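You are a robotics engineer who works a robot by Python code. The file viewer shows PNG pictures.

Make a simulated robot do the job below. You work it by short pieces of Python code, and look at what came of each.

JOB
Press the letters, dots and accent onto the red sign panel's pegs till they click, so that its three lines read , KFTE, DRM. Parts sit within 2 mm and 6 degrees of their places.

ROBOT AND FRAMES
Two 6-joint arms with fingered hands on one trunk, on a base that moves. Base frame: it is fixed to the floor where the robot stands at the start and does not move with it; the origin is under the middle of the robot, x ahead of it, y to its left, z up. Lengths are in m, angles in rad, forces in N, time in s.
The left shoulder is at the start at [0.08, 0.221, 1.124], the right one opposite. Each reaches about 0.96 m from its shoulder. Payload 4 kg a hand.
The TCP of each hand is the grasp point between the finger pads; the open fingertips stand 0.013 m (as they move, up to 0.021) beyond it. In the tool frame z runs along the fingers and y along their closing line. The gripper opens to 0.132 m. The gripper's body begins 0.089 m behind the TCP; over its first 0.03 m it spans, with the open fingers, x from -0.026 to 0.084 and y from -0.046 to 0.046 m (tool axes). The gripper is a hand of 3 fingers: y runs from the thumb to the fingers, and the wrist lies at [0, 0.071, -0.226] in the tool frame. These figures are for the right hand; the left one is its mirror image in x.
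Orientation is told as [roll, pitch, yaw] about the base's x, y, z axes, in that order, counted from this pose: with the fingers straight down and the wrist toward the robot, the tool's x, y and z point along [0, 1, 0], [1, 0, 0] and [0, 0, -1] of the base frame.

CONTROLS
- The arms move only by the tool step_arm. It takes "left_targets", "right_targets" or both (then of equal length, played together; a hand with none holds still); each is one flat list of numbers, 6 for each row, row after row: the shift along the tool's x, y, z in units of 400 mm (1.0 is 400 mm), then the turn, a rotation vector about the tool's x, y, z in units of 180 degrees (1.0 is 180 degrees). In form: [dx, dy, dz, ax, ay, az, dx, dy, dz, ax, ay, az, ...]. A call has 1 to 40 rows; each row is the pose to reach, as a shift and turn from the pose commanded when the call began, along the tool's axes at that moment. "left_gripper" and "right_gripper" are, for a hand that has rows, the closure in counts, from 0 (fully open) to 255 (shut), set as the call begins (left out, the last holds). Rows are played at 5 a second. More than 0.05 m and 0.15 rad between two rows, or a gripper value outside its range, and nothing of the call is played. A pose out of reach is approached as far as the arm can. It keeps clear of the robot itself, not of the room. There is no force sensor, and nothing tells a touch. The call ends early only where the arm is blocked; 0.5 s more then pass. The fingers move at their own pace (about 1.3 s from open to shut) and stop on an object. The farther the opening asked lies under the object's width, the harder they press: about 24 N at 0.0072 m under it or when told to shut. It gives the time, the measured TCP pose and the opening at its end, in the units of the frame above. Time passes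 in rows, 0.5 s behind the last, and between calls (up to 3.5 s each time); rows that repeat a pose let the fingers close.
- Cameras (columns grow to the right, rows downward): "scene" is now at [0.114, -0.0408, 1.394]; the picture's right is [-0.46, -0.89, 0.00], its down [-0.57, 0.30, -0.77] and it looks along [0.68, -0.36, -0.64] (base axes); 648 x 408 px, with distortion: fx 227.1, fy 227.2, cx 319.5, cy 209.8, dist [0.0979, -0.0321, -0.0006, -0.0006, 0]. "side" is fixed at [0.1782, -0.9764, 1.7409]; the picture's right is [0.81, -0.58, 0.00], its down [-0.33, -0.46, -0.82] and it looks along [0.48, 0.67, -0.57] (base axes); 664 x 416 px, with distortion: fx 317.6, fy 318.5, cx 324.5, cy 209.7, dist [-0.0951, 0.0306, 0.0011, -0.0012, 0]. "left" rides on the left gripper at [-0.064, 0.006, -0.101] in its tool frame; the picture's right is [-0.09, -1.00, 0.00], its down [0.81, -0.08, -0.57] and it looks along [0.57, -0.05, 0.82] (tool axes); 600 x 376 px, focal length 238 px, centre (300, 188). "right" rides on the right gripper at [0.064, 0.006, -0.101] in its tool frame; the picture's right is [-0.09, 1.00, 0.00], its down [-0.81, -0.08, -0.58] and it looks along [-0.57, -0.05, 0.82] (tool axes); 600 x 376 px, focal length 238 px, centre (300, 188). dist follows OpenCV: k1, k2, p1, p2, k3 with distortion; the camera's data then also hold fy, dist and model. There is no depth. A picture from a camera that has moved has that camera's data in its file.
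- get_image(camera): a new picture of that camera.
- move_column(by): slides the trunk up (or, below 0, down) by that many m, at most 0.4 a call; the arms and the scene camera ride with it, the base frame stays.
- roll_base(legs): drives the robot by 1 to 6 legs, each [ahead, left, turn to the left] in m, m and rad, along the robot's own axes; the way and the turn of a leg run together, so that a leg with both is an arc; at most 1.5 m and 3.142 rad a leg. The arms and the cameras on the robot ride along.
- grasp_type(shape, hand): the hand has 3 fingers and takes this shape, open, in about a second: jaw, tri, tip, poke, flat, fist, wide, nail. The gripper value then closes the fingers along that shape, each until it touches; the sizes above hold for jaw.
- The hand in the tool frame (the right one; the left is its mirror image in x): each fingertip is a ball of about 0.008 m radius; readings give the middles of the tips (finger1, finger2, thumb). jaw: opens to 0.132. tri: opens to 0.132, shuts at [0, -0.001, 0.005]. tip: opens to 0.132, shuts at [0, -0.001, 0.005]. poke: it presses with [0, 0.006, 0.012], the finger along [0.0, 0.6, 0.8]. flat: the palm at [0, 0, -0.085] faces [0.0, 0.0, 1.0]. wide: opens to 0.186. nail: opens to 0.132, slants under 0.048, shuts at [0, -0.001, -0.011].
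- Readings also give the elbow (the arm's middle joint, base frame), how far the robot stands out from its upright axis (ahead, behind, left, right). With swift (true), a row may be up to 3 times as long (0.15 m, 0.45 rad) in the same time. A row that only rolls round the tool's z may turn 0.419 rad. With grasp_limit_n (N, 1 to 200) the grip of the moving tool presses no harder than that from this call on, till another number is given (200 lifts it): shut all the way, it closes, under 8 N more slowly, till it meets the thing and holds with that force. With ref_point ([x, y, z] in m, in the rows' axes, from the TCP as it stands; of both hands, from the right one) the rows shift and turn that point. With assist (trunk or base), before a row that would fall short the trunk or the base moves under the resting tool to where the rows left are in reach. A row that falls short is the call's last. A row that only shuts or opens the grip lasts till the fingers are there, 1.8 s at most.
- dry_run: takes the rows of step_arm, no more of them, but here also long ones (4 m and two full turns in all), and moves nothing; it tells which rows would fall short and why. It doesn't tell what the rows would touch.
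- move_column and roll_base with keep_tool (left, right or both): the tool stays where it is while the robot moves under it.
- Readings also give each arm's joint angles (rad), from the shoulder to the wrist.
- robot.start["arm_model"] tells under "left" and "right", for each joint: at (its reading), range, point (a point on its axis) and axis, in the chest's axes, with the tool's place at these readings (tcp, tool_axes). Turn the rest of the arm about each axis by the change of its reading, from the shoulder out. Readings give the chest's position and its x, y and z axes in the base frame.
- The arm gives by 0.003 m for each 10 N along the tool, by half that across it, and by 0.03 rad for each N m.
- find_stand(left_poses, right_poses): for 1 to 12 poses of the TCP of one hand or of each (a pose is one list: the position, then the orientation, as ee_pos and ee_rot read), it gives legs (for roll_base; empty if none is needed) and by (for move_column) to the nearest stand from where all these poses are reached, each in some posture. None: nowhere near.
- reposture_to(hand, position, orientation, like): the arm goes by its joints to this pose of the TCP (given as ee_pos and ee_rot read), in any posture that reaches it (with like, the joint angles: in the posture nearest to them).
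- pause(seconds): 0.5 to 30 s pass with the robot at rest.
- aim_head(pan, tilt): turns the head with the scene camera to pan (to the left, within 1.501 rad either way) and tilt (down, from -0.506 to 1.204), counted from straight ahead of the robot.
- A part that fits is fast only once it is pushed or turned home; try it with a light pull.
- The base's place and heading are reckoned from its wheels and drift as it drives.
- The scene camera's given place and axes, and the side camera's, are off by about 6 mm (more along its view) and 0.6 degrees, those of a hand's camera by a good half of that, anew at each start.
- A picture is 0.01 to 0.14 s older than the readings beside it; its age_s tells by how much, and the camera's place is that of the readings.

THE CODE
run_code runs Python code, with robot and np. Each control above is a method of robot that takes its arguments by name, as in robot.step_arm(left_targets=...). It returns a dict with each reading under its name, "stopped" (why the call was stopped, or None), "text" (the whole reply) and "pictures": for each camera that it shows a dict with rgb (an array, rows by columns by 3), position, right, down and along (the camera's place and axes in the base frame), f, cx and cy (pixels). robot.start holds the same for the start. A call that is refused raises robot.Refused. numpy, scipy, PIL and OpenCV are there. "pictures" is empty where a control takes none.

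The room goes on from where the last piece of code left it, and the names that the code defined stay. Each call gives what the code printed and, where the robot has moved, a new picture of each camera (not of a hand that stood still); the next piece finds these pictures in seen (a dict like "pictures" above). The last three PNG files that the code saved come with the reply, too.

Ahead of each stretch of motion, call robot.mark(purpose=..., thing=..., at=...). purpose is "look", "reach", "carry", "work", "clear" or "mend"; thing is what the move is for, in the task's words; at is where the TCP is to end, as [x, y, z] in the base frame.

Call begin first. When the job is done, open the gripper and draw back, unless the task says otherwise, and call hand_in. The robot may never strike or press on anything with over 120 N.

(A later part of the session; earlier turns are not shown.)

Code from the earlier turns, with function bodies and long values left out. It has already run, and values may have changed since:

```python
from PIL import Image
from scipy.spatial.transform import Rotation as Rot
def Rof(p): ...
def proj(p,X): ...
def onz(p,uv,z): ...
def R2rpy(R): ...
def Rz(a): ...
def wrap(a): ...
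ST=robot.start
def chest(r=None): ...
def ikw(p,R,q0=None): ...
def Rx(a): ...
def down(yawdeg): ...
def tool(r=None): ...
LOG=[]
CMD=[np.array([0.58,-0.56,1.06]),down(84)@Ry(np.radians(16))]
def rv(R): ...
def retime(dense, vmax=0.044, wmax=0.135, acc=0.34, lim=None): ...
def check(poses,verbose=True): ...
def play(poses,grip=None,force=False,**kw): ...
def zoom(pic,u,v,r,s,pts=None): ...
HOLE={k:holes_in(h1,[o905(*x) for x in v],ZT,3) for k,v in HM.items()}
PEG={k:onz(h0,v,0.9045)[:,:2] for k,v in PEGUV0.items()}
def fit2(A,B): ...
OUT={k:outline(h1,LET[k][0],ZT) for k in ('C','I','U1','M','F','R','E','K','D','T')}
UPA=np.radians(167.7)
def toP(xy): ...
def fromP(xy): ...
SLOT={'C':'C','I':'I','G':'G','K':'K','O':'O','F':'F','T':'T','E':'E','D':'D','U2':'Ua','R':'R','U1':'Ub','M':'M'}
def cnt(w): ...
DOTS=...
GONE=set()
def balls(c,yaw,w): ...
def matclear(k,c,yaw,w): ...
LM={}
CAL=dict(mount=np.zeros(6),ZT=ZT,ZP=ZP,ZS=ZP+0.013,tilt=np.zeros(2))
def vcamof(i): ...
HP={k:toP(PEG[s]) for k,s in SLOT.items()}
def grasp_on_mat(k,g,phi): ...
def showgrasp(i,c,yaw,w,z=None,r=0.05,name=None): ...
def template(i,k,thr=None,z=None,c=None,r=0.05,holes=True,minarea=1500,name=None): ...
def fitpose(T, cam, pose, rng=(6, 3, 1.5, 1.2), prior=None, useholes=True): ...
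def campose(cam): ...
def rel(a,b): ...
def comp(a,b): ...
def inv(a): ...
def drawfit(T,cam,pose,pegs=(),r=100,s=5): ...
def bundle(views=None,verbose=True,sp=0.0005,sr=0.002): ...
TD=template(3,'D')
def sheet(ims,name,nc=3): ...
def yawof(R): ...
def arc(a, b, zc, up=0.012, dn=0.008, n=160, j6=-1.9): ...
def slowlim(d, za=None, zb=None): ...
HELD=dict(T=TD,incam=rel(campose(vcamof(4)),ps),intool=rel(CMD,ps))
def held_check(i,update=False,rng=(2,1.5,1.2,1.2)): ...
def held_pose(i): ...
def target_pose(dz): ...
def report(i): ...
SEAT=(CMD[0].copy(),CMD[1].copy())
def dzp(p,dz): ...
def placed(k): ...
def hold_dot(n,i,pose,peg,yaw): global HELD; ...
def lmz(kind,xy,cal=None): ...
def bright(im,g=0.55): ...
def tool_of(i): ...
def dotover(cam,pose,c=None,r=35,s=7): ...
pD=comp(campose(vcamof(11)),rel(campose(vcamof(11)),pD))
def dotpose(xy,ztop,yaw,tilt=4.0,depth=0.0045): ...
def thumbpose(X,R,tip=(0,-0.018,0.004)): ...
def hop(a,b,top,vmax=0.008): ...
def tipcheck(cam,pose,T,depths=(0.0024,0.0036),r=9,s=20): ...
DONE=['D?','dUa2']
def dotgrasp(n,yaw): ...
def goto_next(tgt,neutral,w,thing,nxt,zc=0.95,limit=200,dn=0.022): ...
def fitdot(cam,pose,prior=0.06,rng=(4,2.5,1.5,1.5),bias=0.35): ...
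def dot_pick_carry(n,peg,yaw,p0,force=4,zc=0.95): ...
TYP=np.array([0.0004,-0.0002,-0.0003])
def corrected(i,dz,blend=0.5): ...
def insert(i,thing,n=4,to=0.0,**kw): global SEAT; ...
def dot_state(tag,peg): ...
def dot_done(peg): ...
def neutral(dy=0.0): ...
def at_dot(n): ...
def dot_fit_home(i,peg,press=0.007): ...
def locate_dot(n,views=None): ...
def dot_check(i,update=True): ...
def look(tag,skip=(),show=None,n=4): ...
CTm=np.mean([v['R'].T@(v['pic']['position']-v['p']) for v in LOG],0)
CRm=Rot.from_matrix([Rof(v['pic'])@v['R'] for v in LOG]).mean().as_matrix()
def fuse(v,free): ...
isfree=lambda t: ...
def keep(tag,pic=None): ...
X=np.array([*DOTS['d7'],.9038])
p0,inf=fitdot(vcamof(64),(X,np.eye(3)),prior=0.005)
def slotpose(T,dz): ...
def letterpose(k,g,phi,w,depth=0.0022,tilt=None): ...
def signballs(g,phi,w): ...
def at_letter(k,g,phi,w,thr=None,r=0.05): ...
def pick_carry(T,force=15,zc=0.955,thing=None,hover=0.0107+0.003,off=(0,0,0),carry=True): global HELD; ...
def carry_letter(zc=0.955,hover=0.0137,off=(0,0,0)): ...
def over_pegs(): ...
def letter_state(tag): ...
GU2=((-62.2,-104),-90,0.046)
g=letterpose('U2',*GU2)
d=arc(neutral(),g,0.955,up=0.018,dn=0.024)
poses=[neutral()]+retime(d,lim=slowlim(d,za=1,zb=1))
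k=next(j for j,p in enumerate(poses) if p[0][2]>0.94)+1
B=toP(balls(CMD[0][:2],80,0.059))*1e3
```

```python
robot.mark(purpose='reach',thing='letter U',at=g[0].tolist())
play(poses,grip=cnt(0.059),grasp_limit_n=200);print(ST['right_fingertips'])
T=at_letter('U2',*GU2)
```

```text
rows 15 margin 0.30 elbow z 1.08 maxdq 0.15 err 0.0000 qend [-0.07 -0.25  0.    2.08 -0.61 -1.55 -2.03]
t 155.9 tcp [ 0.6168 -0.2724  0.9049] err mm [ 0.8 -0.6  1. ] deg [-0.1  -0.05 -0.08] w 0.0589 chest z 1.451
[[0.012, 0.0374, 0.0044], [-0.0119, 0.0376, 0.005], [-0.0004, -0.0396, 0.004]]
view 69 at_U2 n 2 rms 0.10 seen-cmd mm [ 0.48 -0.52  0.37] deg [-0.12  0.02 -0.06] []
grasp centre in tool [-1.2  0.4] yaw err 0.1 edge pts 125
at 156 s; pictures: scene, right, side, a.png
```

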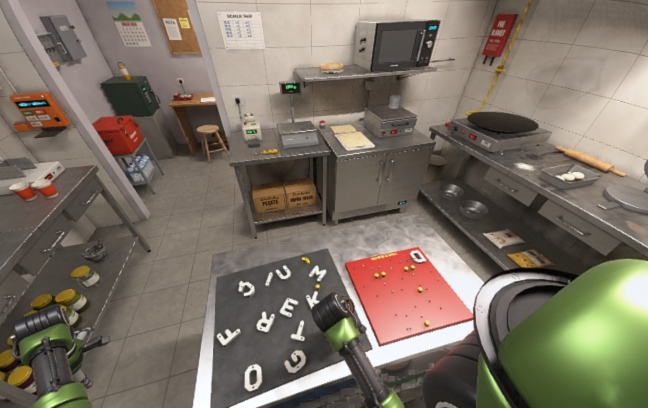

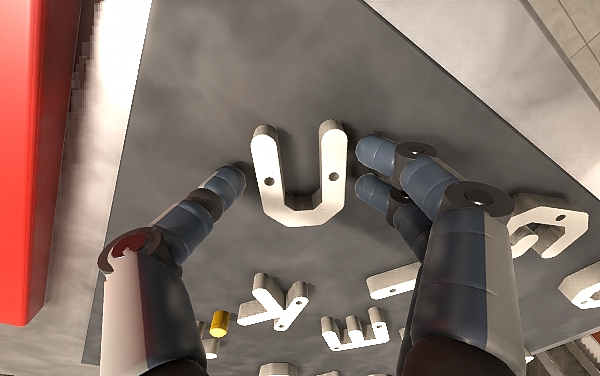

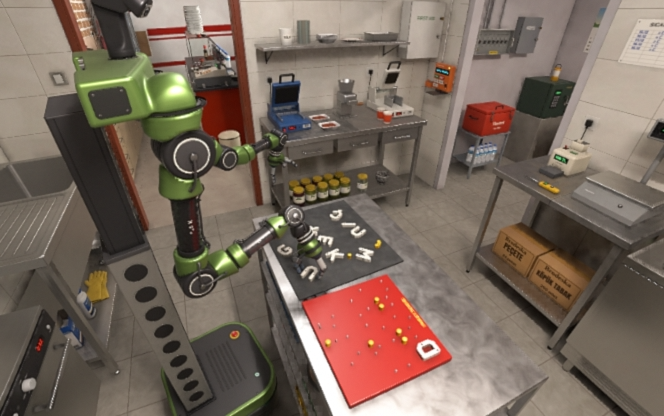

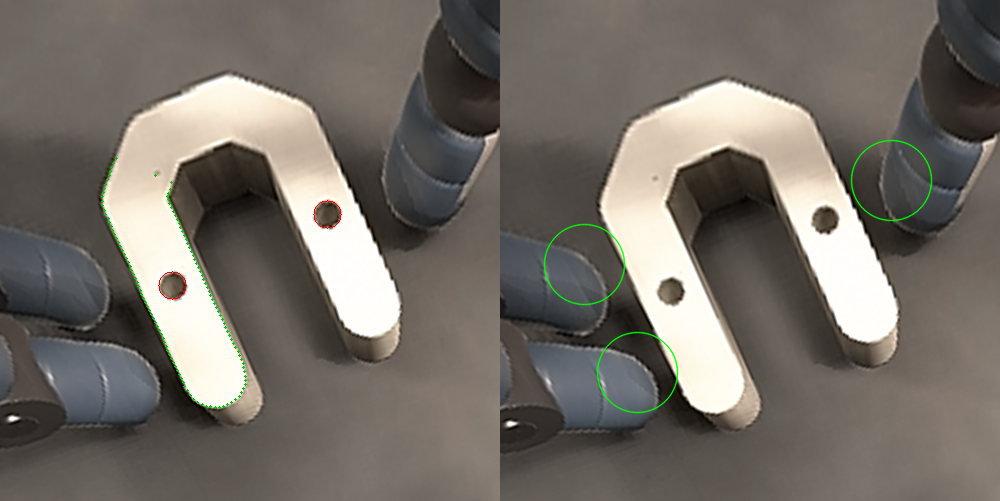

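```python
T=template(69,'U2',thr=168);print(len(T['P']));Image.fromarray(T['im']).save('b.png')
assert len(T['P'])>300
i=pick_carry(T)
```

```text
323
rows 1 margin 0.45 elbow z 1.08 maxdq 0.01 err 0.0000 qend [-0.07 -0.25  0.    2.09 -0.61 -1.55 -2.04]
t 157.3 tcp [ 0.6168 -0.2724  0.9047] err mm [ 0.8 -0.6  0.8] deg [-0.13  0.   -0.08] w 0.0426 chest z 1.451
[[0.0121, 0.0292, 0.0052], [-0.0118, 0.0288, 0.005], [0.0003, -0.0285, 0.0029]]
view 70 U2 gripped n 0 rms 0.00 seen-cmd mm [ 0.72 -0.32  0.4 ] deg [-0.11  0.02 -0.05] []
moved [-0.67 -0.28 -0.8 ] [ 0.62  0.15 -0.93] {'n': 279, 'inl': 270, 'mad': 0.123, 'bias': -0.01, 'holes': 1, 'herr': [[-0.0, -0.04]]}
rows 16 margin 0.37 elbow z 1.07 maxdq 0.15 err 0.0000 qend [ 0.71  0.55  0.    1.16 -0.58 -1.39 -2.05]
t 161.7 tcp [ 0.7254 -0.667   0.932 ] err mm [-0.1 -0.3  1.1] deg [-0.1  -0.11  0.25] w 0.0425 chest z 1.4509
[[0.0121, 0.0292, 0.0052], [-0.0118, 0.0288, 0.005], [0.0003, -0.0285, 0.0029]]
view 71 U2 over pegs n 5 rms 0.43 seen-cmd mm [ 0.19 -0.43  0.7 ] deg [-0.19 -0.12  0.07] []
in hand: holes moved (tool xy, mm) [([-0.22, 0.07], 0.05, 28), ([-0.22, -0.05], 0.06, 26)] | fit shift [-0.41 -0.14  0.39] deg [-0.01 -0.22 -0.28] {'n': 162, 'inl': 156, 'mad': 0.134, 'bias': 0.07, 'holes': 1}
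above seat 14.31 mm hole-peg xy mm [[0.35, -0.54], [0.16, -0.5]] tilt/yaw deg [-0.23 -0.35  0.34]
at 162 s; pictures: scene, right, side, b.png, a.png
```

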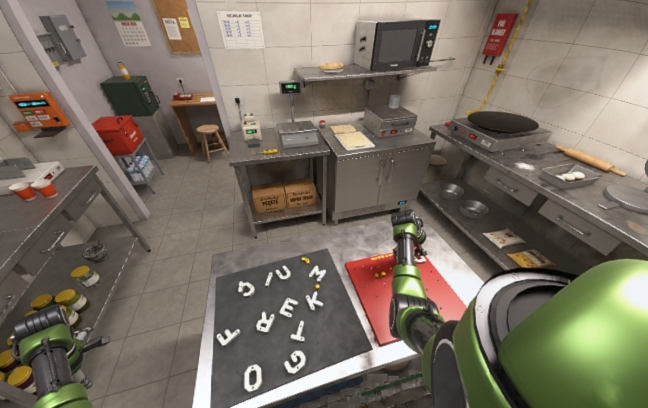

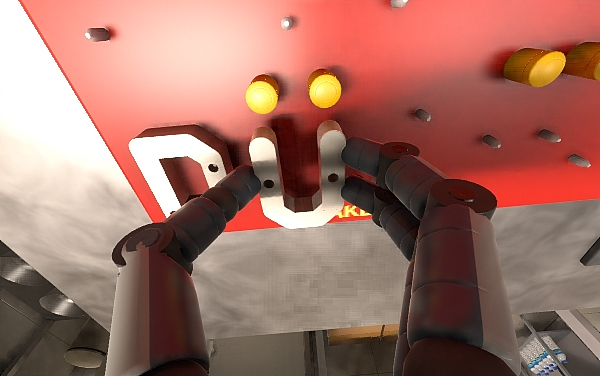

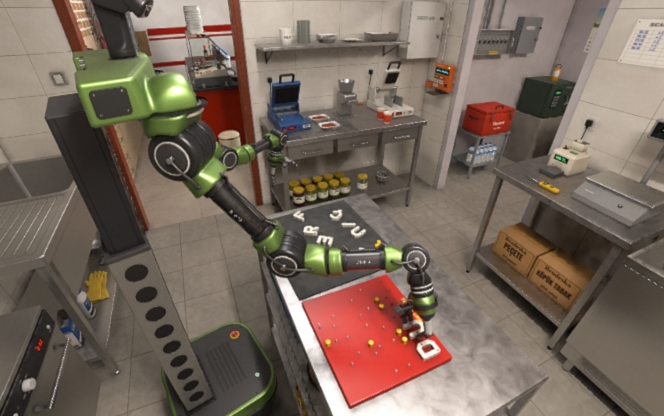

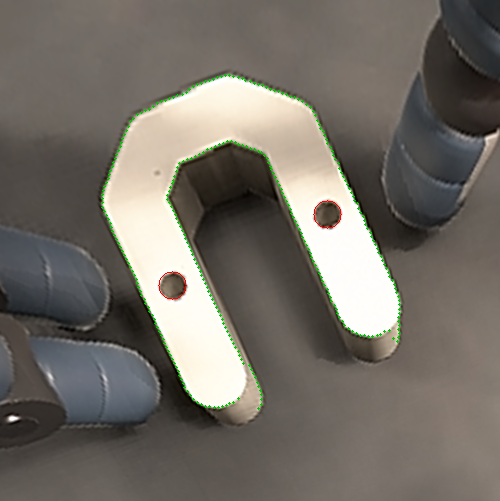

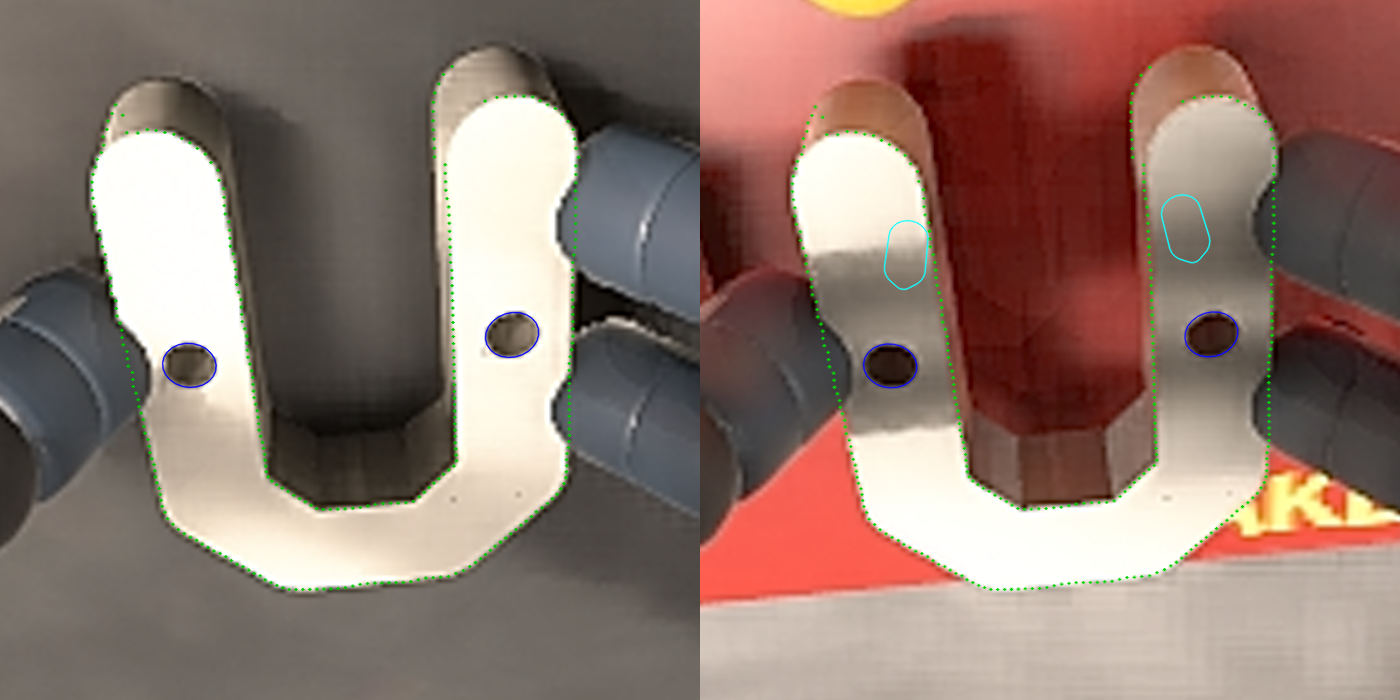

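```python
insert(71,'letter U',to=0.0003);i=letter_state('lowered')
assert ST['right_ee_pos'][2]-CMD[0][2]<0.004
play([dzp(SEAT,-0.0035)]);i=letter_state('press1')
play([dzp(SEAT,-0.0075)]);i=letter_state('press2')
sheet(tipcheck(vcamof(i-2),held_pose(i-2),T)+tipcheck(vcamof(i),held_pose(i),T),'a.png',4)
```

```text
rows 5 margin 0.61 elbow z 1.15 maxdq 0.03 err 0.0000 qend [ 0.71  0.54  0.    1.13 -0.58 -1.37 -2.03]
t 163.2 tcp [ 0.7256 -0.6655  0.9182] err mm [0.4 0.9 0.8] deg [-0.14  0.14 -0.13] w 0.0425 chest z 1.4509
view 72 U2 lowered n 4 rms 0.37 seen-cmd mm [ 0.29 -0.15  0.86] deg [-0.21  0.11 -0.14] []
in hand: holes moved (tool xy, mm) [([-0.09, 0.07], 0.19, 29), ([-0.21, 0.12], 0.06, 25)] | fit shift [ 0.16  0.09 -0.46] deg [ 0.11 -0.26  0.18] {'n': 166, 'inl': 160, 'mad': 0.101, 'bias': 0.07, 'holes': 1}
above seat 1.40 mm hole-peg xy mm [[-0.25, 0.24], [-0.02, 0.18]] tilt/yaw deg [-0.18  0.01 -0.39]
   hand 1.16 hole tops [np.float64(1.45), np.float64(1.35)]
rows 1 margin 0.64 elbow z 1.15 maxdq 0.02 err 0.0000 qend [ 0.71  0.55  0.    1.11 -0.58 -1.36 -2.02]
t 163.7 tcp [ 0.7254 -0.667   0.918 ] err mm [ 0.2 -0.6  4.4] deg [-0.28  0.05 -0.08] w 0.0425 chest z 1.452
view 73 U2 press1 n 4 rms 0.43 seen-cmd mm [ 0.38 -0.36  3.92] deg [-0.22  0.07 -0.12] []
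in hand: holes moved (tool xy, mm) [([-0.12, 0.06], 0.06, 29), ([-0.21, 0.07], 0.05, 25)] | fit shift [-0.09  0.   -0.08] deg [-0.   -0.05 -0.05] {'n': 165, 'inl': 160, 'mad': 0.125, 'bias': 0.08, 'holes': 1}
above seat 0.73 mm hole-peg xy mm [[-0.04, 0.01], [0.16, -0.04]] tilt/yaw deg [-0.21 -0.08 -0.34]
   hand 0.42 hole tops [np.float64(0.78), np.float64(0.67)]
rows 1 margin 0.66 elbow z 1.15 maxdq 0.04 err 0.0000 qend [ 0.71  0.55  0.    1.09 -0.59 -1.35 -2.01]
t 164.3 tcp [ 0.7255 -0.6672  0.9175] err mm [ 0.3 -0.8  7.9] deg [-0.43 -0.09 -0.14] w 0.0423 chest z 1.4522
view 74 U2 press2 n 4 rms 0.43 seen-cmd mm [ 0.49 -0.44  7.44] deg [-0.39  0.02 -0.11] []
in hand: holes moved (tool xy, mm) [([-0.21, 0.06], 0.07, 29), ([-0.37, 0.24], 0.05, 28)] | fit shift [ 0.08  0.14 -0.58] deg [-0.24  0.19  0.06] {'n': 171, 'inl': 165, 'mad': 0.106, 'bias': 0.13, 'holes': 2}
above seat 0.82 mm hole-peg xy mm [[-0.04, 0.08], [0.18, 0.03]] tilt/yaw deg [-0.1   0.   -0.38]
   hand -0.06 hole tops [np.float64(0.85), np.float64(0.79)]
at 164 s; pictures: scene, right, side, a.png
```

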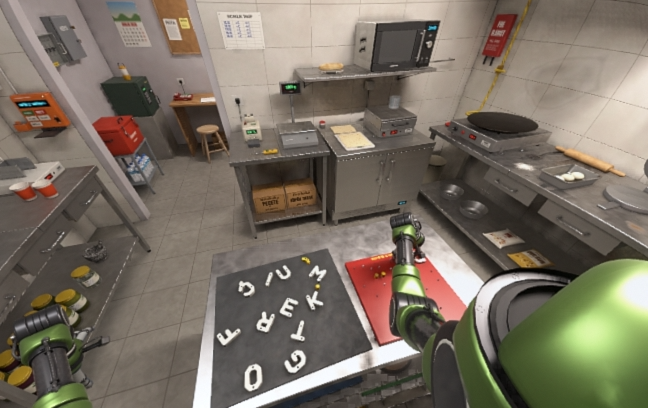

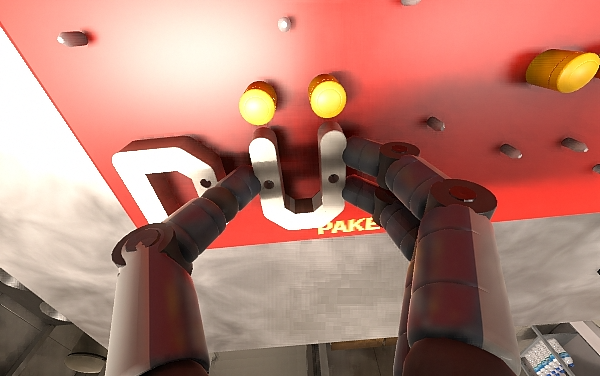

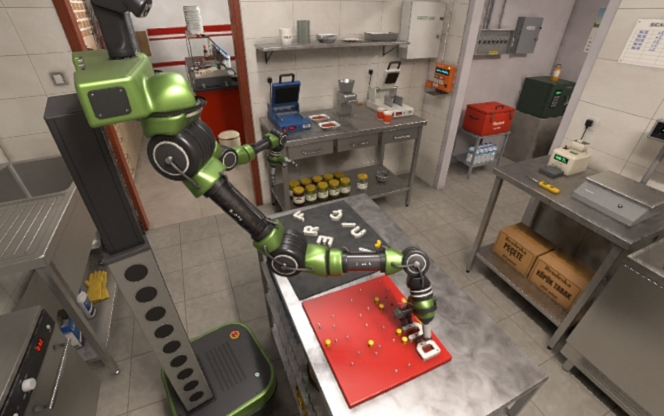

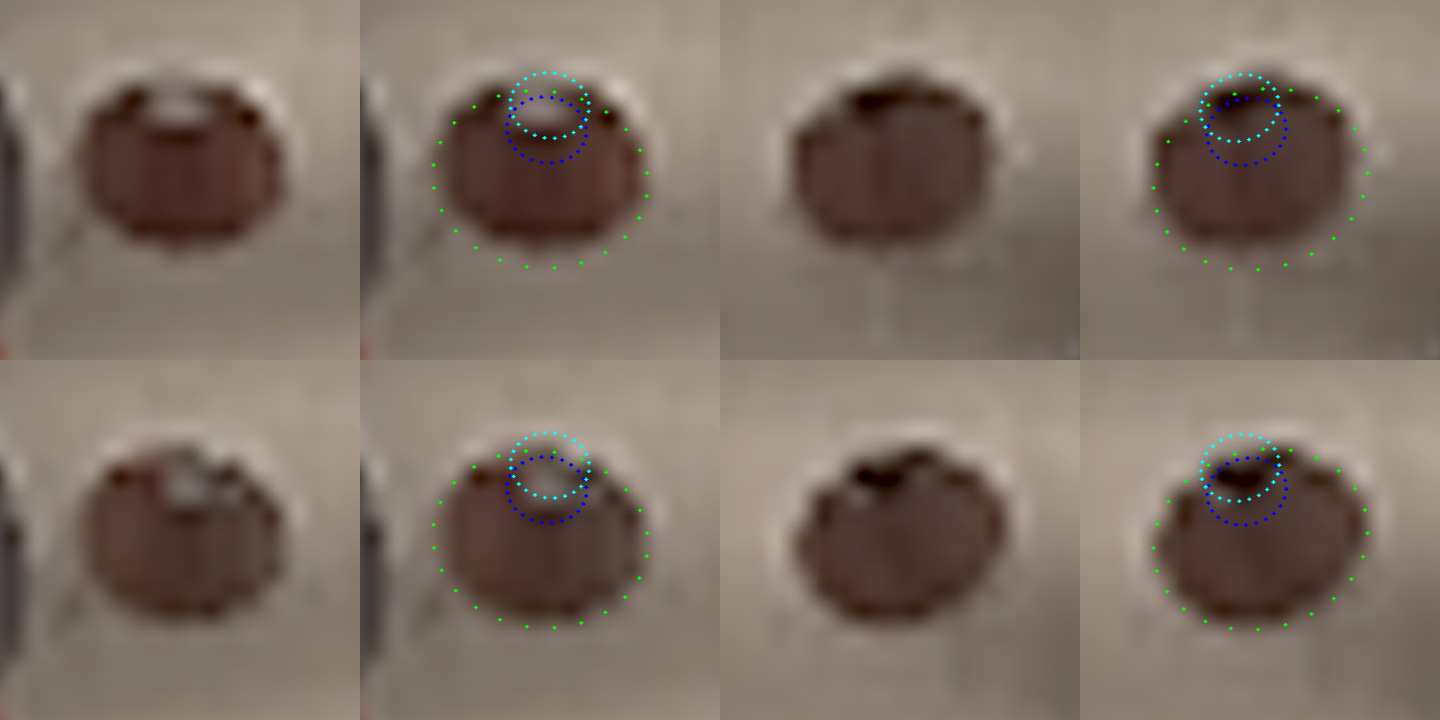

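```python
def pull(up=0.0032):
    hz=(tool_of(len(LOG)-1)[0]-SEAT[0])[2]
    play([dzp(SEAT,hz-0.001),dzp(SEAT,hz+0.0015),dzp(SEAT,hz+up)]);return letter_state('pulled')
i=pull(0.0032)
cam=vcamof(i);ps,info=fitpose(TD,cam,(np.r_[PEG['D'].mean(0),0.9155],pD[1]),rng=(3,2,1.5,1.2),prior=(0.002,0.003),useholes=False);print('D',np.round(ps[0],4),PEG['D'].mean(0),info['inl'],'U',np.round(held_pose(i)[0],4))
```

```text
rows 3 margin 0.64 elbow z 1.15 maxdq 0.02 err 0.0000 qend [ 0.71  0.55  0.    1.11 -0.58 -1.37 -2.03]
t 165.2 tcp [ 0.7255 -0.6671  0.9185] err mm [ 0.3 -0.7 -1.7] deg [-0.09  0.13 -0.18] w 0.0423 chest z 1.4514
view 75 U2 pulled n 4 rms 0.23 seen-cmd mm [ 0.42 -0.4  -2.48] deg [-0.05  0.22 -0.12] []
in hand: holes moved (tool xy, mm) [([0.39, 0.12], 0.06, 29), ([0.47, -0.18], 0.04, 25)] | fit shift [-0.16 -0.15  0.89] deg [ 0.22 -0.33 -0.13] {'n': 163, 'inl': 160, 'mad': 0.119, 'bias': 0.08, 'holes': 1}
above seat 0.64 mm hole-peg xy mm [[0.06, -0.0], [0.22, -0.04]] tilt/yaw deg [-0.04 -0.09 -0.27]
   hand 0.66 hole tops [np.float64(0.64), np.float64(0.63)]
D [ 0.7226 -0.7336  0.9157] [ 0.7223687  -0.73359141] 161 U [ 0.7271 -0.6669  0.9157]
at 165 s; pictures: scene, side
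```

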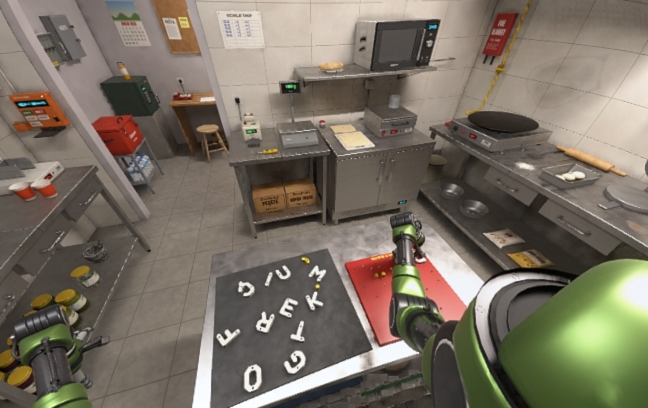

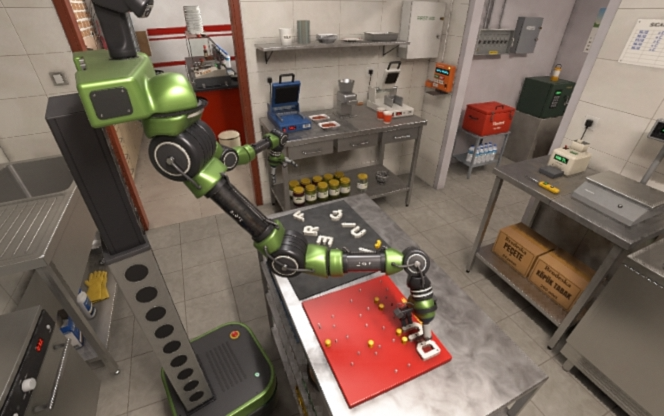

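```python
placed('U2');DONE[0]='D';DONE.append('U2')
# accent: find its two holes from the views that show it
cam=vcamof(47);a0=[(200/2-.25,477/2-.25),(211/2-.25,501/2-.25)]
print([np.round(onz(cam,uv,z)[0],4) for uv in a0 for z in (0.9017,0.9038)])
for j in (54,49,51,3,13):
    c2=vcamof(j);print(j,np.round(proj(c2,[onz(cam,uv,0.9017)[0] for uv in a0]),1).tolist())
sheet([zoom(cam,112,236,40,6),zoom(vcamof(54),583,253,25,9.6),zoom(vcamof(3),*proj(vcamof(3),onz(cam,a0[0],0.9017))[0],25,9.6)],'a.png')
GR={'C':((-59.3,102),-90,0.0457),'U1':((70.3,-104.5),-90,0.046),'R':((1,-101),0,0.045),'K':((-126,-8.3),-90,0.043),'T':((71.4,-13),0,0.060),'O':((-60.5,-10.6),-90,0.046),'F':((6,0.5),0,0.036),'M':((136,-109),-90,0.052),'G':((72.7,96),90,0.046),'E':((134,-13.5),-90,0.040),'I':((7,102),-90,0.012)}
def margin_at(pose,cz):
    c,A=chest();q,e,m,P=ikw(pose[0]-[0,0,cz-c[2]],pose[1]);return (min(m,q[3]-0.25) if e<1e-3 else -1)
czs=[1.37,1.39,1.41,1.43,1.45,1.47,1.49,1.52,1.55,1.585]
print('        ',czs)
for k,(g,phi,w) in GR.items():
    a=letterpose(k,g,phi,w);b=(np.r_[fromP(np.array(g)/1000),0.917],down(np.degrees(UPA)+phi))
    print(k.ljust(3),'pick yaw %4.0f'%np.degrees(yawof(a[1])),' '.join('%5.2f'%min(margin_at(a,z),margin_at(dzp(a,.03),z)) for z in czs),matclear(k,a[0][:2],np.degrees(yawof(a[1])),w+0.012))
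    print('    place    %4.0f'%np.degrees(yawof(b[1])),' '.join('%5.2f'%min(margin_at(b,z),margin_at(dzp(b,.025),z)) for z in czs))
for nm,p,y in (('acc',(.94,-.296),115),('acc pl',PEG['acc'].mean(0),167.7),('d2',DOTS['d2'],-130),('dO1',PEG['dO1'][0],168)):
    a=(np.r_[p,.905],down(y));print(nm.ljust(17),' '.join('%5.2f'%min(margin_at(a,z),margin_at(dzp(a,.03),z)) for z in czs))
```

```text
[array([ 0.9313, -0.3027,  0.9017]), array([ 0.9283, -0.3021,  0.9038]), array([ 0.9408, -0.2981,  0.9017]), array([ 0.9377, -0.2976,  0.9038])]
54 [[584.6, 258.7], [585.7, 262.9]]
49 [[457.9, 311.4], [457.7, 315.1]]
51 [[466.1, 326.1], [465.7, 329.7]]
3 [[143.9, 322.4], [143.5, 327.7]]
13 [[181.9, 383.0], [183.7, 385.8]]
         [1.37, 1.39, 1.41, 1.43, 1.45, 1.47, 1.49, 1.52, 1.55, 1.585]
C   pick yaw  115  0.31  0.36  0.40  0.34  0.18 -1.00 -1.00 -1.00 -1.00 -1.00 {'C': np.float64(2.7)}
    place      78  0.34  0.39  0.44  0.50  0.55  0.60  0.65  0.72  0.79  0.86
U1  pick yaw  -79  0.14  0.18  0.23  0.28  0.33  0.21 -1.00 -1.00 -1.00 -1.00 {'I': np.float64(8.0), 'U1': np.float64(5.7)}
    place      78  0.23  0.27  0.31  0.35  0.39  0.44  0.48  0.55  0.62  0.62
R   pick yaw  137  0.20  0.25  0.29  0.34  0.38  0.43  0.47  0.54  0.61  0.70 {'R': np.float64(-0.0)}
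    place     168  0.35  0.37  0.38  0.40  0.42  0.44  0.47  0.50  0.55  0.61
K   pick yaw  -92 -0.06 -0.02  0.02  0.07  0.11  0.15  0.19  0.26  0.33  0.42 {'E': np.float64(19.7), 'K': np.float64(5.2), 'd2': np.float64(17.9)}
    place      78  0.45  0.49  0.54  0.58  0.63  0.68  0.73  0.80  0.79  0.62
T   pick yaw  139  0.23  0.28  0.33  0.38  0.43  0.48  0.53  0.60  0.67  0.76 {'T': np.float64(5.3), 'G': np.float64(8.4)}
    place     168  0.28  0.30  0.32  0.34  0.36  0.38  0.40  0.43  0.46  0.51
O   pick yaw -102  0.33  0.39  0.44  0.49  0.55  0.60  0.65  0.71  0.76  0.81 {'O': np.float64(4.2)}
    place      78  0.36  0.40  0.44  0.49  0.53  0.58  0.63  0.70  0.77  0.82
F   pick yaw  110 -0.02  0.02  0.06  0.10  0.15  0.19  0.24  0.33  0.17 -1.00 {'F': np.float64(2.2)}
    place     168  0.41  0.43  0.45  0.47  0.50  0.52  0.55  0.58  0.63  0.68
M   pick yaw -149  0.47  0.52  0.56  0.59  0.61  0.64  0.66  0.70  0.75  0.68 {'M': np.float64(5.2)}
    place      78  0.15  0.19  0.23  0.27  0.31  0.35  0.39  0.46  0.53  0.62
G   pick yaw -170  0.07  0.08  0.09  0.10  0.11  0.12  0.14  0.15  0.17  0.20 {'G': np.float64(5.2)}
    place    -102 -0.46 -0.42 -0.38 -0.34 -0.30 -0.25 -0.21 -0.14 -0.07  0.02
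E   pick yaw -140  0.35  0.36  0.38  0.40  0.42  0.44  0.46  0.50  0.53  0.58 {'E': np.float64(3.3)}
    place      78  0.09  0.13  0.17  0.21  0.25  0.30  0.34  0.41  0.48  0.56
I   pick yaw -126  0.55  0.60  0.64  0.69  0.72  0.65  0.56  0.38 -1.00 -1.00 {'I': np.float64(4.8), 'U1': np.float64(6.5)}
    place      78  0.26  0.31  0.37  0.42  0.47  0.52  0.56  0.64  0.71  0.79
acc                0.48  0.52  0.56  0.61  0.61  0.52  0.41  0.12 -1.00 -1.00
acc pl             0.19  0.23  0.27  0.32  0.36  0.41  0.47  0.55  0.64  0.75
d2                 0.30  0.35  0.39  0.44  0.48  0.53  0.58  0.65  0.72  0.80
dO1                0.41  0.45  0.50  0.55  0.60  0.65  0.69  0.77  0.79  0.79
at 165 s; pictures: a.png
```

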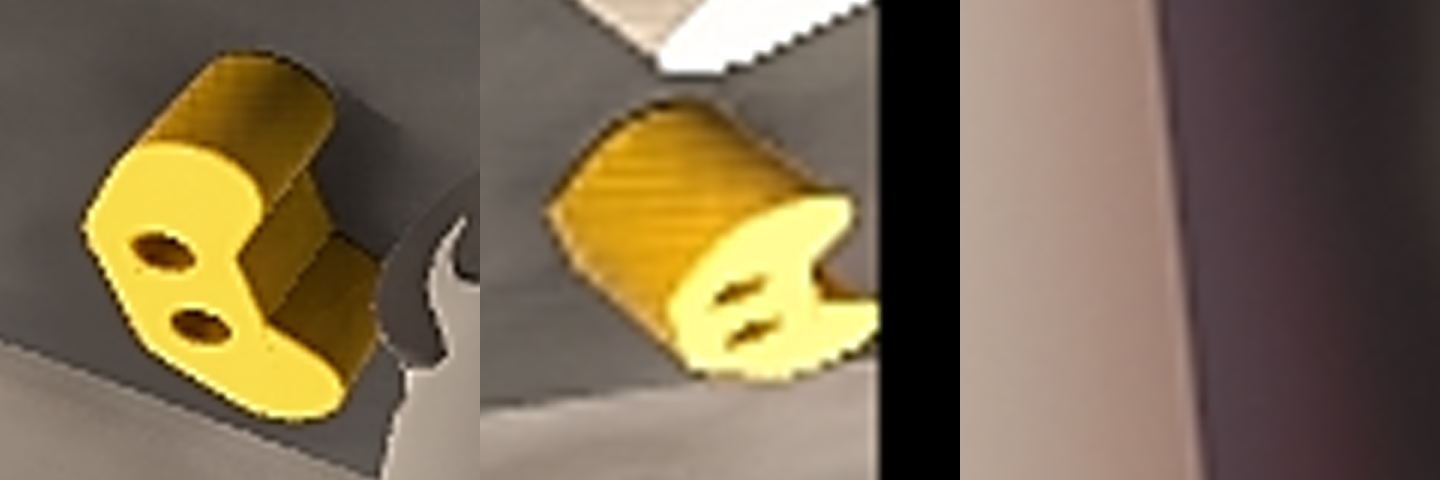

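```python
import inspect
np.set_printoptions(suppress=True,precision=4,linewidth=160)
print('HOLE',{k:np.round(v,4).tolist() for k,v in HOLE.items()})
print('PEG',{k:np.round(v,4).tolist() for k,v in PEG.items()})
print('HP',{k:np.round(v,4).tolist() for k,v in HP.items()})
print(SLOT,GONE,DONE,DOTS,CAL)
print([ (n,v['kind'],v.get('gone',False)) for n,v in LM.items()])
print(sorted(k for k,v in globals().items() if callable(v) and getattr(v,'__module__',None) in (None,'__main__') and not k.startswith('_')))
print({k:v for k,v in ST.items() if k not in('pictures','text')})
```

```text
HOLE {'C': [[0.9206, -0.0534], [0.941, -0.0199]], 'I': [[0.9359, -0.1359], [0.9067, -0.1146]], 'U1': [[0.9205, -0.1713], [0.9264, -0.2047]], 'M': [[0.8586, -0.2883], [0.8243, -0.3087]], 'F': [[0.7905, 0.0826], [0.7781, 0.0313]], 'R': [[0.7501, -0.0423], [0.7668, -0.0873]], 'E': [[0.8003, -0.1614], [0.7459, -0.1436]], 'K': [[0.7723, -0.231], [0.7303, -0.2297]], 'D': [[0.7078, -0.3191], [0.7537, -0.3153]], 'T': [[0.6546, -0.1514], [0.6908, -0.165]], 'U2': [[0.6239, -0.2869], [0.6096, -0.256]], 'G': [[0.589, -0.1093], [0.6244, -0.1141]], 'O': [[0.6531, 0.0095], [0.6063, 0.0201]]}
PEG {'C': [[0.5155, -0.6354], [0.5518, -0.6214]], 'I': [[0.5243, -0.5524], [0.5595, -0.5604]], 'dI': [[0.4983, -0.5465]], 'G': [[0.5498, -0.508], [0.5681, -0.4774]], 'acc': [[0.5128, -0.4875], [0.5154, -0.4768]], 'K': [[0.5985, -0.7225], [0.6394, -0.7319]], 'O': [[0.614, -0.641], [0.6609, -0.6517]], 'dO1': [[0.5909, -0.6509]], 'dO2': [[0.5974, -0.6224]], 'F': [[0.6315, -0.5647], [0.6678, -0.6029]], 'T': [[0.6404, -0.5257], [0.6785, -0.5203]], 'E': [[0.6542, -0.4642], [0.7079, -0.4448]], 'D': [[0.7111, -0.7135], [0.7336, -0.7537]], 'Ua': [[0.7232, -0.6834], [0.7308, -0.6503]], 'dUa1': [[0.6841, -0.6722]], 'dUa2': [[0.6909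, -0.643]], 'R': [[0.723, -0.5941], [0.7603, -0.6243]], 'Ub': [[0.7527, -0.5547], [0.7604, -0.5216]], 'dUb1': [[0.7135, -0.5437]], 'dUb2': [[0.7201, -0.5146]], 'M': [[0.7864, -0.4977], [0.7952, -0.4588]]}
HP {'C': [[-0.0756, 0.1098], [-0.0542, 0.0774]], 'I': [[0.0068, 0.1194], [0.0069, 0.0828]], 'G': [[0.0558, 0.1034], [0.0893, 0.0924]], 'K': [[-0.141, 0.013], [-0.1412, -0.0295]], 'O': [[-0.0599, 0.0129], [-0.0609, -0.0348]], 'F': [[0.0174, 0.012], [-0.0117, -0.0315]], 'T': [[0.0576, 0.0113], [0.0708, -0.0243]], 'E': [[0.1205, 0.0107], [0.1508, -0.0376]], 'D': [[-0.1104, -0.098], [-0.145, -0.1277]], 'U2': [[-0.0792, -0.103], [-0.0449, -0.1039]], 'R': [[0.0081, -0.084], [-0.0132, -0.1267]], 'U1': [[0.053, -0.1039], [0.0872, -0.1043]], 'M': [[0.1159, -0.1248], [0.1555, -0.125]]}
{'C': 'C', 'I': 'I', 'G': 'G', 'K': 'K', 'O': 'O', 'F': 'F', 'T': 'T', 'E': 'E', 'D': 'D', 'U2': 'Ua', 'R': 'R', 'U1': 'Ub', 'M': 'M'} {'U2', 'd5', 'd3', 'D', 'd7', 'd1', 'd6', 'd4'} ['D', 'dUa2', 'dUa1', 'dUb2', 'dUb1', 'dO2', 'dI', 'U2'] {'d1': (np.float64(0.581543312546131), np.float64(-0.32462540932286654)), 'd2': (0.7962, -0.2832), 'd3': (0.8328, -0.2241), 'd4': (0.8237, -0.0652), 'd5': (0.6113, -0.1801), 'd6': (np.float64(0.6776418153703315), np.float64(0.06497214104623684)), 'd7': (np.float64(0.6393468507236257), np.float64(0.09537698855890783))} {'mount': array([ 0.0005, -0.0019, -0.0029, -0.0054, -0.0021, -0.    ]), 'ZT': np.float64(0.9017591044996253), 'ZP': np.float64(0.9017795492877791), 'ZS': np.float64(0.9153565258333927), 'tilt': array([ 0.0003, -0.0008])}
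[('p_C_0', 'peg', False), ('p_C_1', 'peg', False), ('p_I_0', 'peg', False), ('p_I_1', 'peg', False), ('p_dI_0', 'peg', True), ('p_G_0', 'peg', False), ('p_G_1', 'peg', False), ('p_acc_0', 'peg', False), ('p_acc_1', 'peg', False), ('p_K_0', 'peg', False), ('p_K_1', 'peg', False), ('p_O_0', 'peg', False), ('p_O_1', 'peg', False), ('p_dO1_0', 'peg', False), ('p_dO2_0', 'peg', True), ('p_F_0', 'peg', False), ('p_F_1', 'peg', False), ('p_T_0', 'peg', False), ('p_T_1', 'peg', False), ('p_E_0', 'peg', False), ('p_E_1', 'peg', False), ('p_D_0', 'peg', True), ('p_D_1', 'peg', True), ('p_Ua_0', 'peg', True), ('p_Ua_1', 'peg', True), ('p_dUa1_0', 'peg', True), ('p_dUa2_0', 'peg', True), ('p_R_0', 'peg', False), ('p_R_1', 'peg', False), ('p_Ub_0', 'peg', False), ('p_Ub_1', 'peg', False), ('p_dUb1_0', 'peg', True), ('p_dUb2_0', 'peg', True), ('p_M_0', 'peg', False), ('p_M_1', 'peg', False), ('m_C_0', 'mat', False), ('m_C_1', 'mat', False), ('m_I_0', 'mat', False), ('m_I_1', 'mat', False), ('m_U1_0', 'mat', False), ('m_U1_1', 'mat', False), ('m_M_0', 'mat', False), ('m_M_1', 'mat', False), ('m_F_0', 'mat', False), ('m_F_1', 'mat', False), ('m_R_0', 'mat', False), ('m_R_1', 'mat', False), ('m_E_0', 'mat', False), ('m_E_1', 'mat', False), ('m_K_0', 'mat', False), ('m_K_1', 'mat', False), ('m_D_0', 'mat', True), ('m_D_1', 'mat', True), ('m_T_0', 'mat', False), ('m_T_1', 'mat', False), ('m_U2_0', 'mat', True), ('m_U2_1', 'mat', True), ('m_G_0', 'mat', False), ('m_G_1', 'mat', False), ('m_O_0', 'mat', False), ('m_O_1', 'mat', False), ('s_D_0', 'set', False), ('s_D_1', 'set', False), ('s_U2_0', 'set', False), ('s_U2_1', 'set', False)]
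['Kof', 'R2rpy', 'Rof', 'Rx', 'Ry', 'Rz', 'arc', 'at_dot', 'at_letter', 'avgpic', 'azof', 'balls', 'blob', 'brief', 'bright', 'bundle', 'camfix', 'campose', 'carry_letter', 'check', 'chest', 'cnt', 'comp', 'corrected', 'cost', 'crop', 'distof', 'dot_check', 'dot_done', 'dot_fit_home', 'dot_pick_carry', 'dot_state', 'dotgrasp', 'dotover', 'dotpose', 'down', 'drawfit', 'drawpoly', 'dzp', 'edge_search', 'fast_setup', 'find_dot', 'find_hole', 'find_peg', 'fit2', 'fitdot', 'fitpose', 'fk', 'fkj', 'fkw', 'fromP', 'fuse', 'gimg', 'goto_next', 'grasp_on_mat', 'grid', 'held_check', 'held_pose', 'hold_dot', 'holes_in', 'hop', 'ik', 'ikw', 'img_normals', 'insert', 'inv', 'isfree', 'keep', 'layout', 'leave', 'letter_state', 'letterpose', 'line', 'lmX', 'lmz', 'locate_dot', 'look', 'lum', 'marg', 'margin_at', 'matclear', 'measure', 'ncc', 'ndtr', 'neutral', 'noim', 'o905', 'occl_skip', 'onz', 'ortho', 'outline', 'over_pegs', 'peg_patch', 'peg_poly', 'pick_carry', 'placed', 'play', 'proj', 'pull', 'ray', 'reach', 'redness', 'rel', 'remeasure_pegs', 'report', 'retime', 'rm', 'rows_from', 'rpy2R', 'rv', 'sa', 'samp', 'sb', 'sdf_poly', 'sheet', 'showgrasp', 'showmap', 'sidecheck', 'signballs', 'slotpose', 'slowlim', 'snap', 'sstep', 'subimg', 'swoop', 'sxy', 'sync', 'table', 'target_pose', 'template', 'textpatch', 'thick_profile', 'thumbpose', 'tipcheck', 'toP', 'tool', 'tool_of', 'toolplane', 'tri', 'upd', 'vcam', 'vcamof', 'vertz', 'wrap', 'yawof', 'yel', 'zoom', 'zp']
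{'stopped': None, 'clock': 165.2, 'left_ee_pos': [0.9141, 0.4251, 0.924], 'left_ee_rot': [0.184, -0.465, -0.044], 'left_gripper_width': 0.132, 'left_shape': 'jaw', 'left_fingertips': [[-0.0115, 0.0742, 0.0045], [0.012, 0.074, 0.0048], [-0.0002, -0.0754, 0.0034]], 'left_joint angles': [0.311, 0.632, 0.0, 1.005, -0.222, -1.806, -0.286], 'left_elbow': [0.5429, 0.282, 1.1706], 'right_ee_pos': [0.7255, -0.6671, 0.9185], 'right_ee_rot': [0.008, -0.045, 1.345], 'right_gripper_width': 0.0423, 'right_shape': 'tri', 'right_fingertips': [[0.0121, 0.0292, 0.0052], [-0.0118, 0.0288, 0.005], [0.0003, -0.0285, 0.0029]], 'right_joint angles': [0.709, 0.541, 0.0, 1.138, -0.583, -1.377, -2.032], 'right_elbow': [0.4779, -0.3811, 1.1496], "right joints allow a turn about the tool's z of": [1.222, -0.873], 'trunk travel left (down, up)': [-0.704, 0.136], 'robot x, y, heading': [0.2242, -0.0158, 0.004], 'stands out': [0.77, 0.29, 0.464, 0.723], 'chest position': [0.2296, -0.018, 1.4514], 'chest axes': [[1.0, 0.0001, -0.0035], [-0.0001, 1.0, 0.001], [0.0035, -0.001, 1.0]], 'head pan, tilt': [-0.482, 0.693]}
at 165 s; pictures: none, as the robot has not moved
```

```python
g=letterpose('C',*GR['C']);print(g[0],np.degrees(yawof(g[1])),TYP)
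for dz in (0,0.02,0.03,0.04,0.05):print(dz,margin_at(dzp(g,dz),1.4514),margin_at(dzp(g,dz),1.42))
print(matclear('C',*grasp_on_mat('C',*GR['C'][:2]),GR['C'][2]+0.013))
```

```text
[ 0.9195 -0.0355  0.9037] 115.2568607155013 [ 0.0004 -0.0002 -0.0003]
0 0.16743933790747845 0.4001779524787602
0.02 0.3348570879886802 0.45639291668312976
0.03 0.39278500667025573 0.42985393983401066
0.04 0.4425620802126703 0.4046728199562275
0.05 0.46023344954959344 0.38062666777758647
{'C': np.float64(3.6)}
at 165 s; pictures: none, as the robot has not moved
```

```python
g=letterpose('C',*GR['C']);tgt=dzp(g,0.02)
nt=neutral(0.001)
d=arc(nt,tgt,0.958,up=0.02,dn=0.008)
poses=[nt]+retime(d,lim=slowlim(d,za=1,zb=1))
check(poses)
robot.mark(purpose='reach',thing='letter C with cedilla',at=g[0].tolist())
play(poses,grip=cnt(0.052),grasp_limit_n=200)
i=look('over C',show='b.png')
T=template(i,'C',r=0.055);c,yaw=grasp_on_mat('C',*GR['C'][:2])
print(len(T['P']),T['H']+T['org'][:2],HOLE['C'])
sheet([T['im'],showgrasp(i,c,yaw,0.059,r=0.055)],'a.png',2)
```

```text
rows 22 margin 0.30 elbow z 1.12 maxdq 0.17 err 0.0000 qend [-0.42  0.85  0.    0.58 -0.67 -1.45 -1.51]
rows 22 margin 0.30 elbow z 1.12 maxdq 0.17 err 0.0000 qend [-0.42  0.85  0.    0.58 -0.67 -1.45 -1.51]
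t 170.9 tcp [ 0.9195 -0.0356  0.9232] err mm [ 0.  -0.1 -0.5] deg [-0.01  0.12 -0.15] w 0.051 chest z 1.4517
view 76 over C n 5 rms 0.16 seen-cmd mm [ 0.31  0.41 -0.03] deg [-0.09  0.13 -0.17] []
303 [[ 0.9204 -0.0535]
 [ 0.9398 -0.0196]] [[ 0.9204 -0.0534]
 [ 0.9398 -0.0196]]
at 171 s; pictures: scene, right, side, b.png, a.png
```

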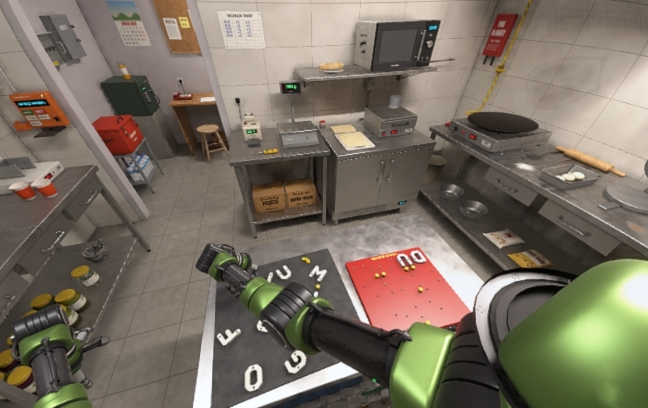

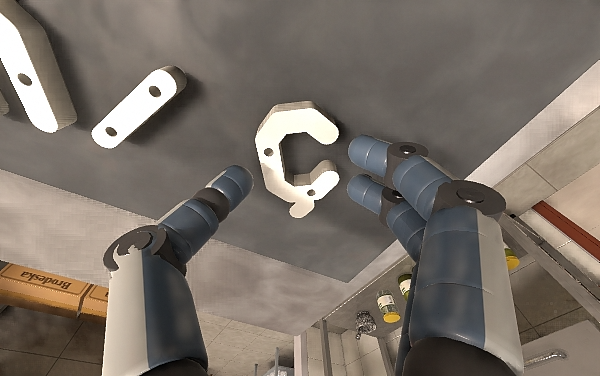

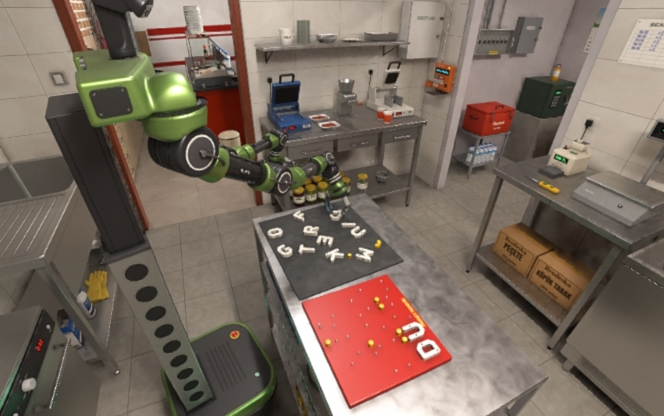

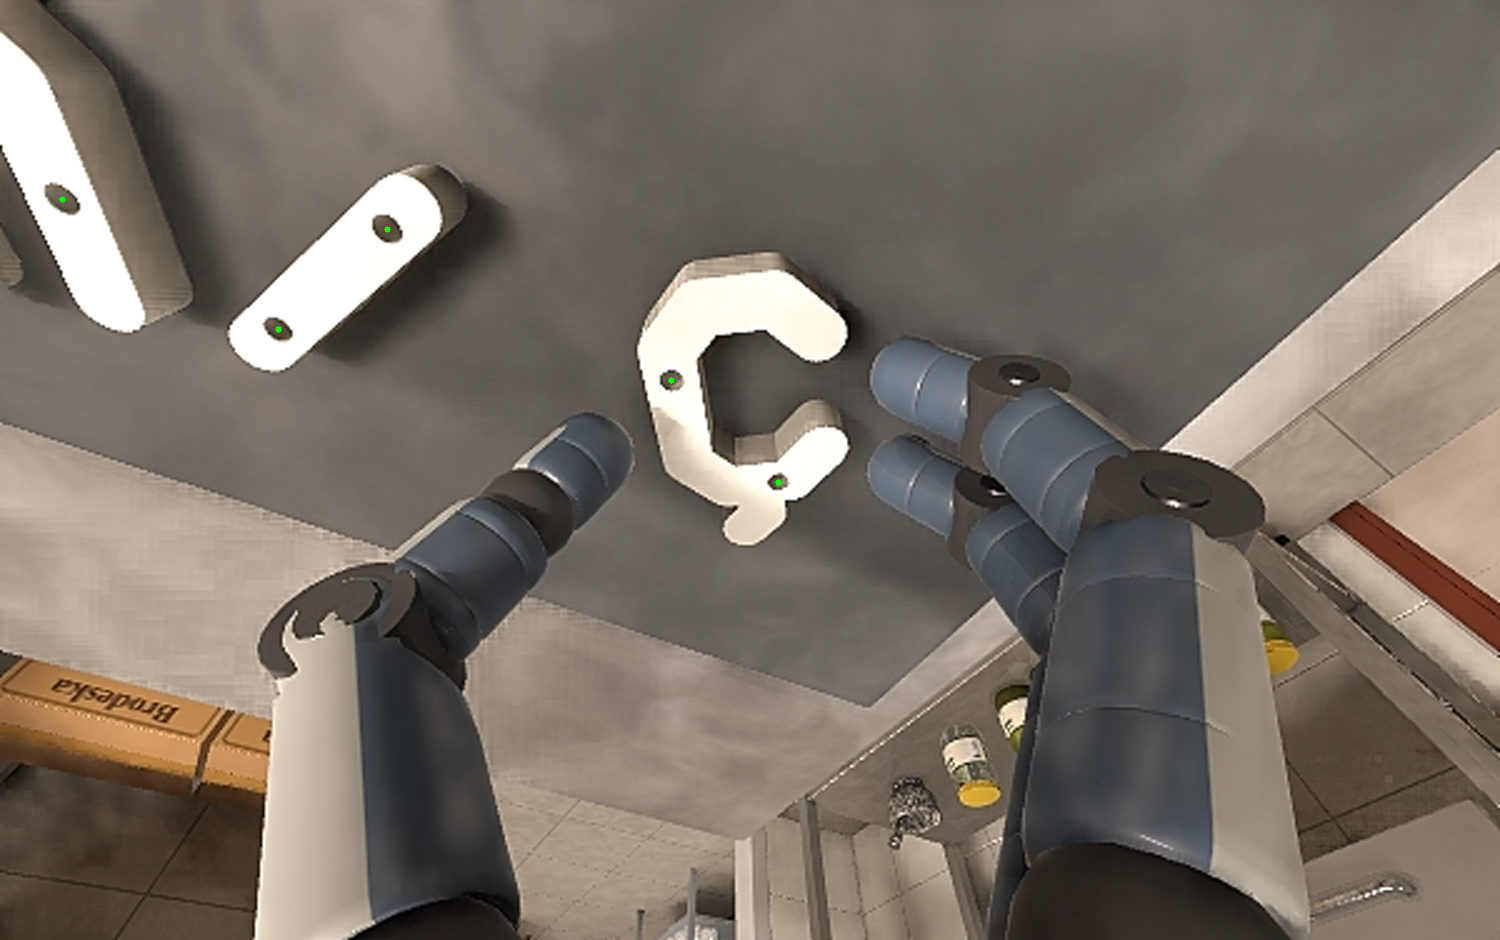

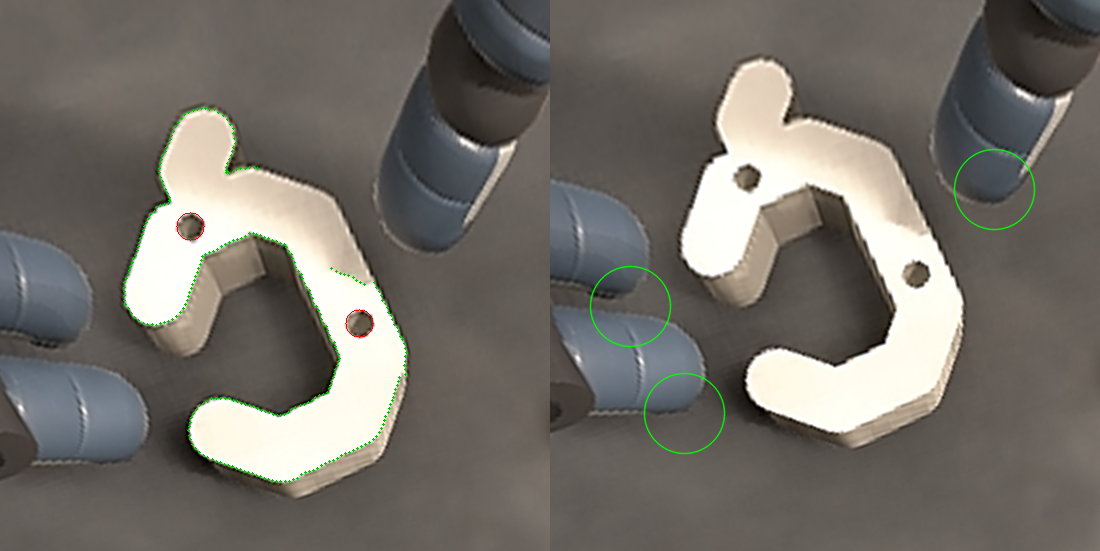

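```python
def contacts(CS,c,yaw,r=0.008):
    R=down(yaw)[:2,:2];P=(np.vstack(CS)-c)@R;out=[]
    for x,sg in((.012,1),(-.012,1),(0,-1)):
        m=np.abs(P[:,0]-x)<r
        if not m.any(): out.append(None);continue
        y=sg*P[m,1]+np.sqrt(r*r-(P[m,0]-x)**2);j=y.argmax()
        out.append((round(sg*(y[j]-r)*1e3,1),round(np.degrees(np.arcsin((x-P[m,0][j])/r)))))
    return out
T=template(i,'C',r=0.055,thr=160);print(len(T['P']));CS=[x+T['org'][:2] for x in T['CS']];OUT['C']=CS
for gy in (100,101,102,103,104):
  for ph in (-92,-90,-88):
    c,yaw=grasp_on_mat('C',(-59.3,gy),ph);print(gy,ph,contacts(CS,c,yaw))
Image.fromarray(T['im']).save('a.png')
```

```text
324
100 -92 [(np.float64(22.6), -21), (np.float64(23.8), 6), (np.float64(-22.5), 0)]
100 -90 [(np.float64(23.4), -18), (np.float64(23.3), 7), (np.float64(-22.5), 1)]
100 -88 [(np.float64(24.1), -16), (np.float64(22.7), 9), (np.float64(-22.5), 3)]
101 -92 [(np.float64(22.9), -16), (np.float64(23.7), 10), (np.float64(-22.5), -4)]
101 -90 [(np.float64(23.6), -15), (np.float64(23.1), 11), (np.float64(-22.5), 1)]
101 -88 [(np.float64(24.3), -11), (np.float64(22.5), 13), (np.float64(-22.5), 2)]
102 -92 [(np.float64(23.2), -13), (np.float64(23.6), 12), (np.float64(-22.5), -5)]
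102 -90 [(np.float64(23.9), -10), (np.float64(22.9), 15), (np.float64(-22.5), -3)]
102 -88 [(np.float64(24.4), -7), (np.float64(22.2), 17), (np.float64(-22.5), 3)]
103 -92 [(np.float64(23.4), -9), (np.float64(23.4), 16), (np.float64(-22.6), -5)]
103 -90 [(np.float64(24.0), -6), (np.float64(22.6), 19), (np.float64(-22.5), -4)]
103 -88 [(np.float64(24.5), -3), (np.float64(21.8), 21), (np.float64(-22.5), 1)]
104 -92 [(np.float64(23.6), -5), (np.float64(23.1), 20), (np.float64(-22.6), -4)]
104 -90 [(np.float64(24.1), -2), (np.float64(22.2), 23), (np.float64(-22.6), -3)]
104 -88 [(np.float64(24.5), 1), (np.float64(21.3), 26), (np.float64(-22.5), 0)]
at 171 s; pictures: a.png
```

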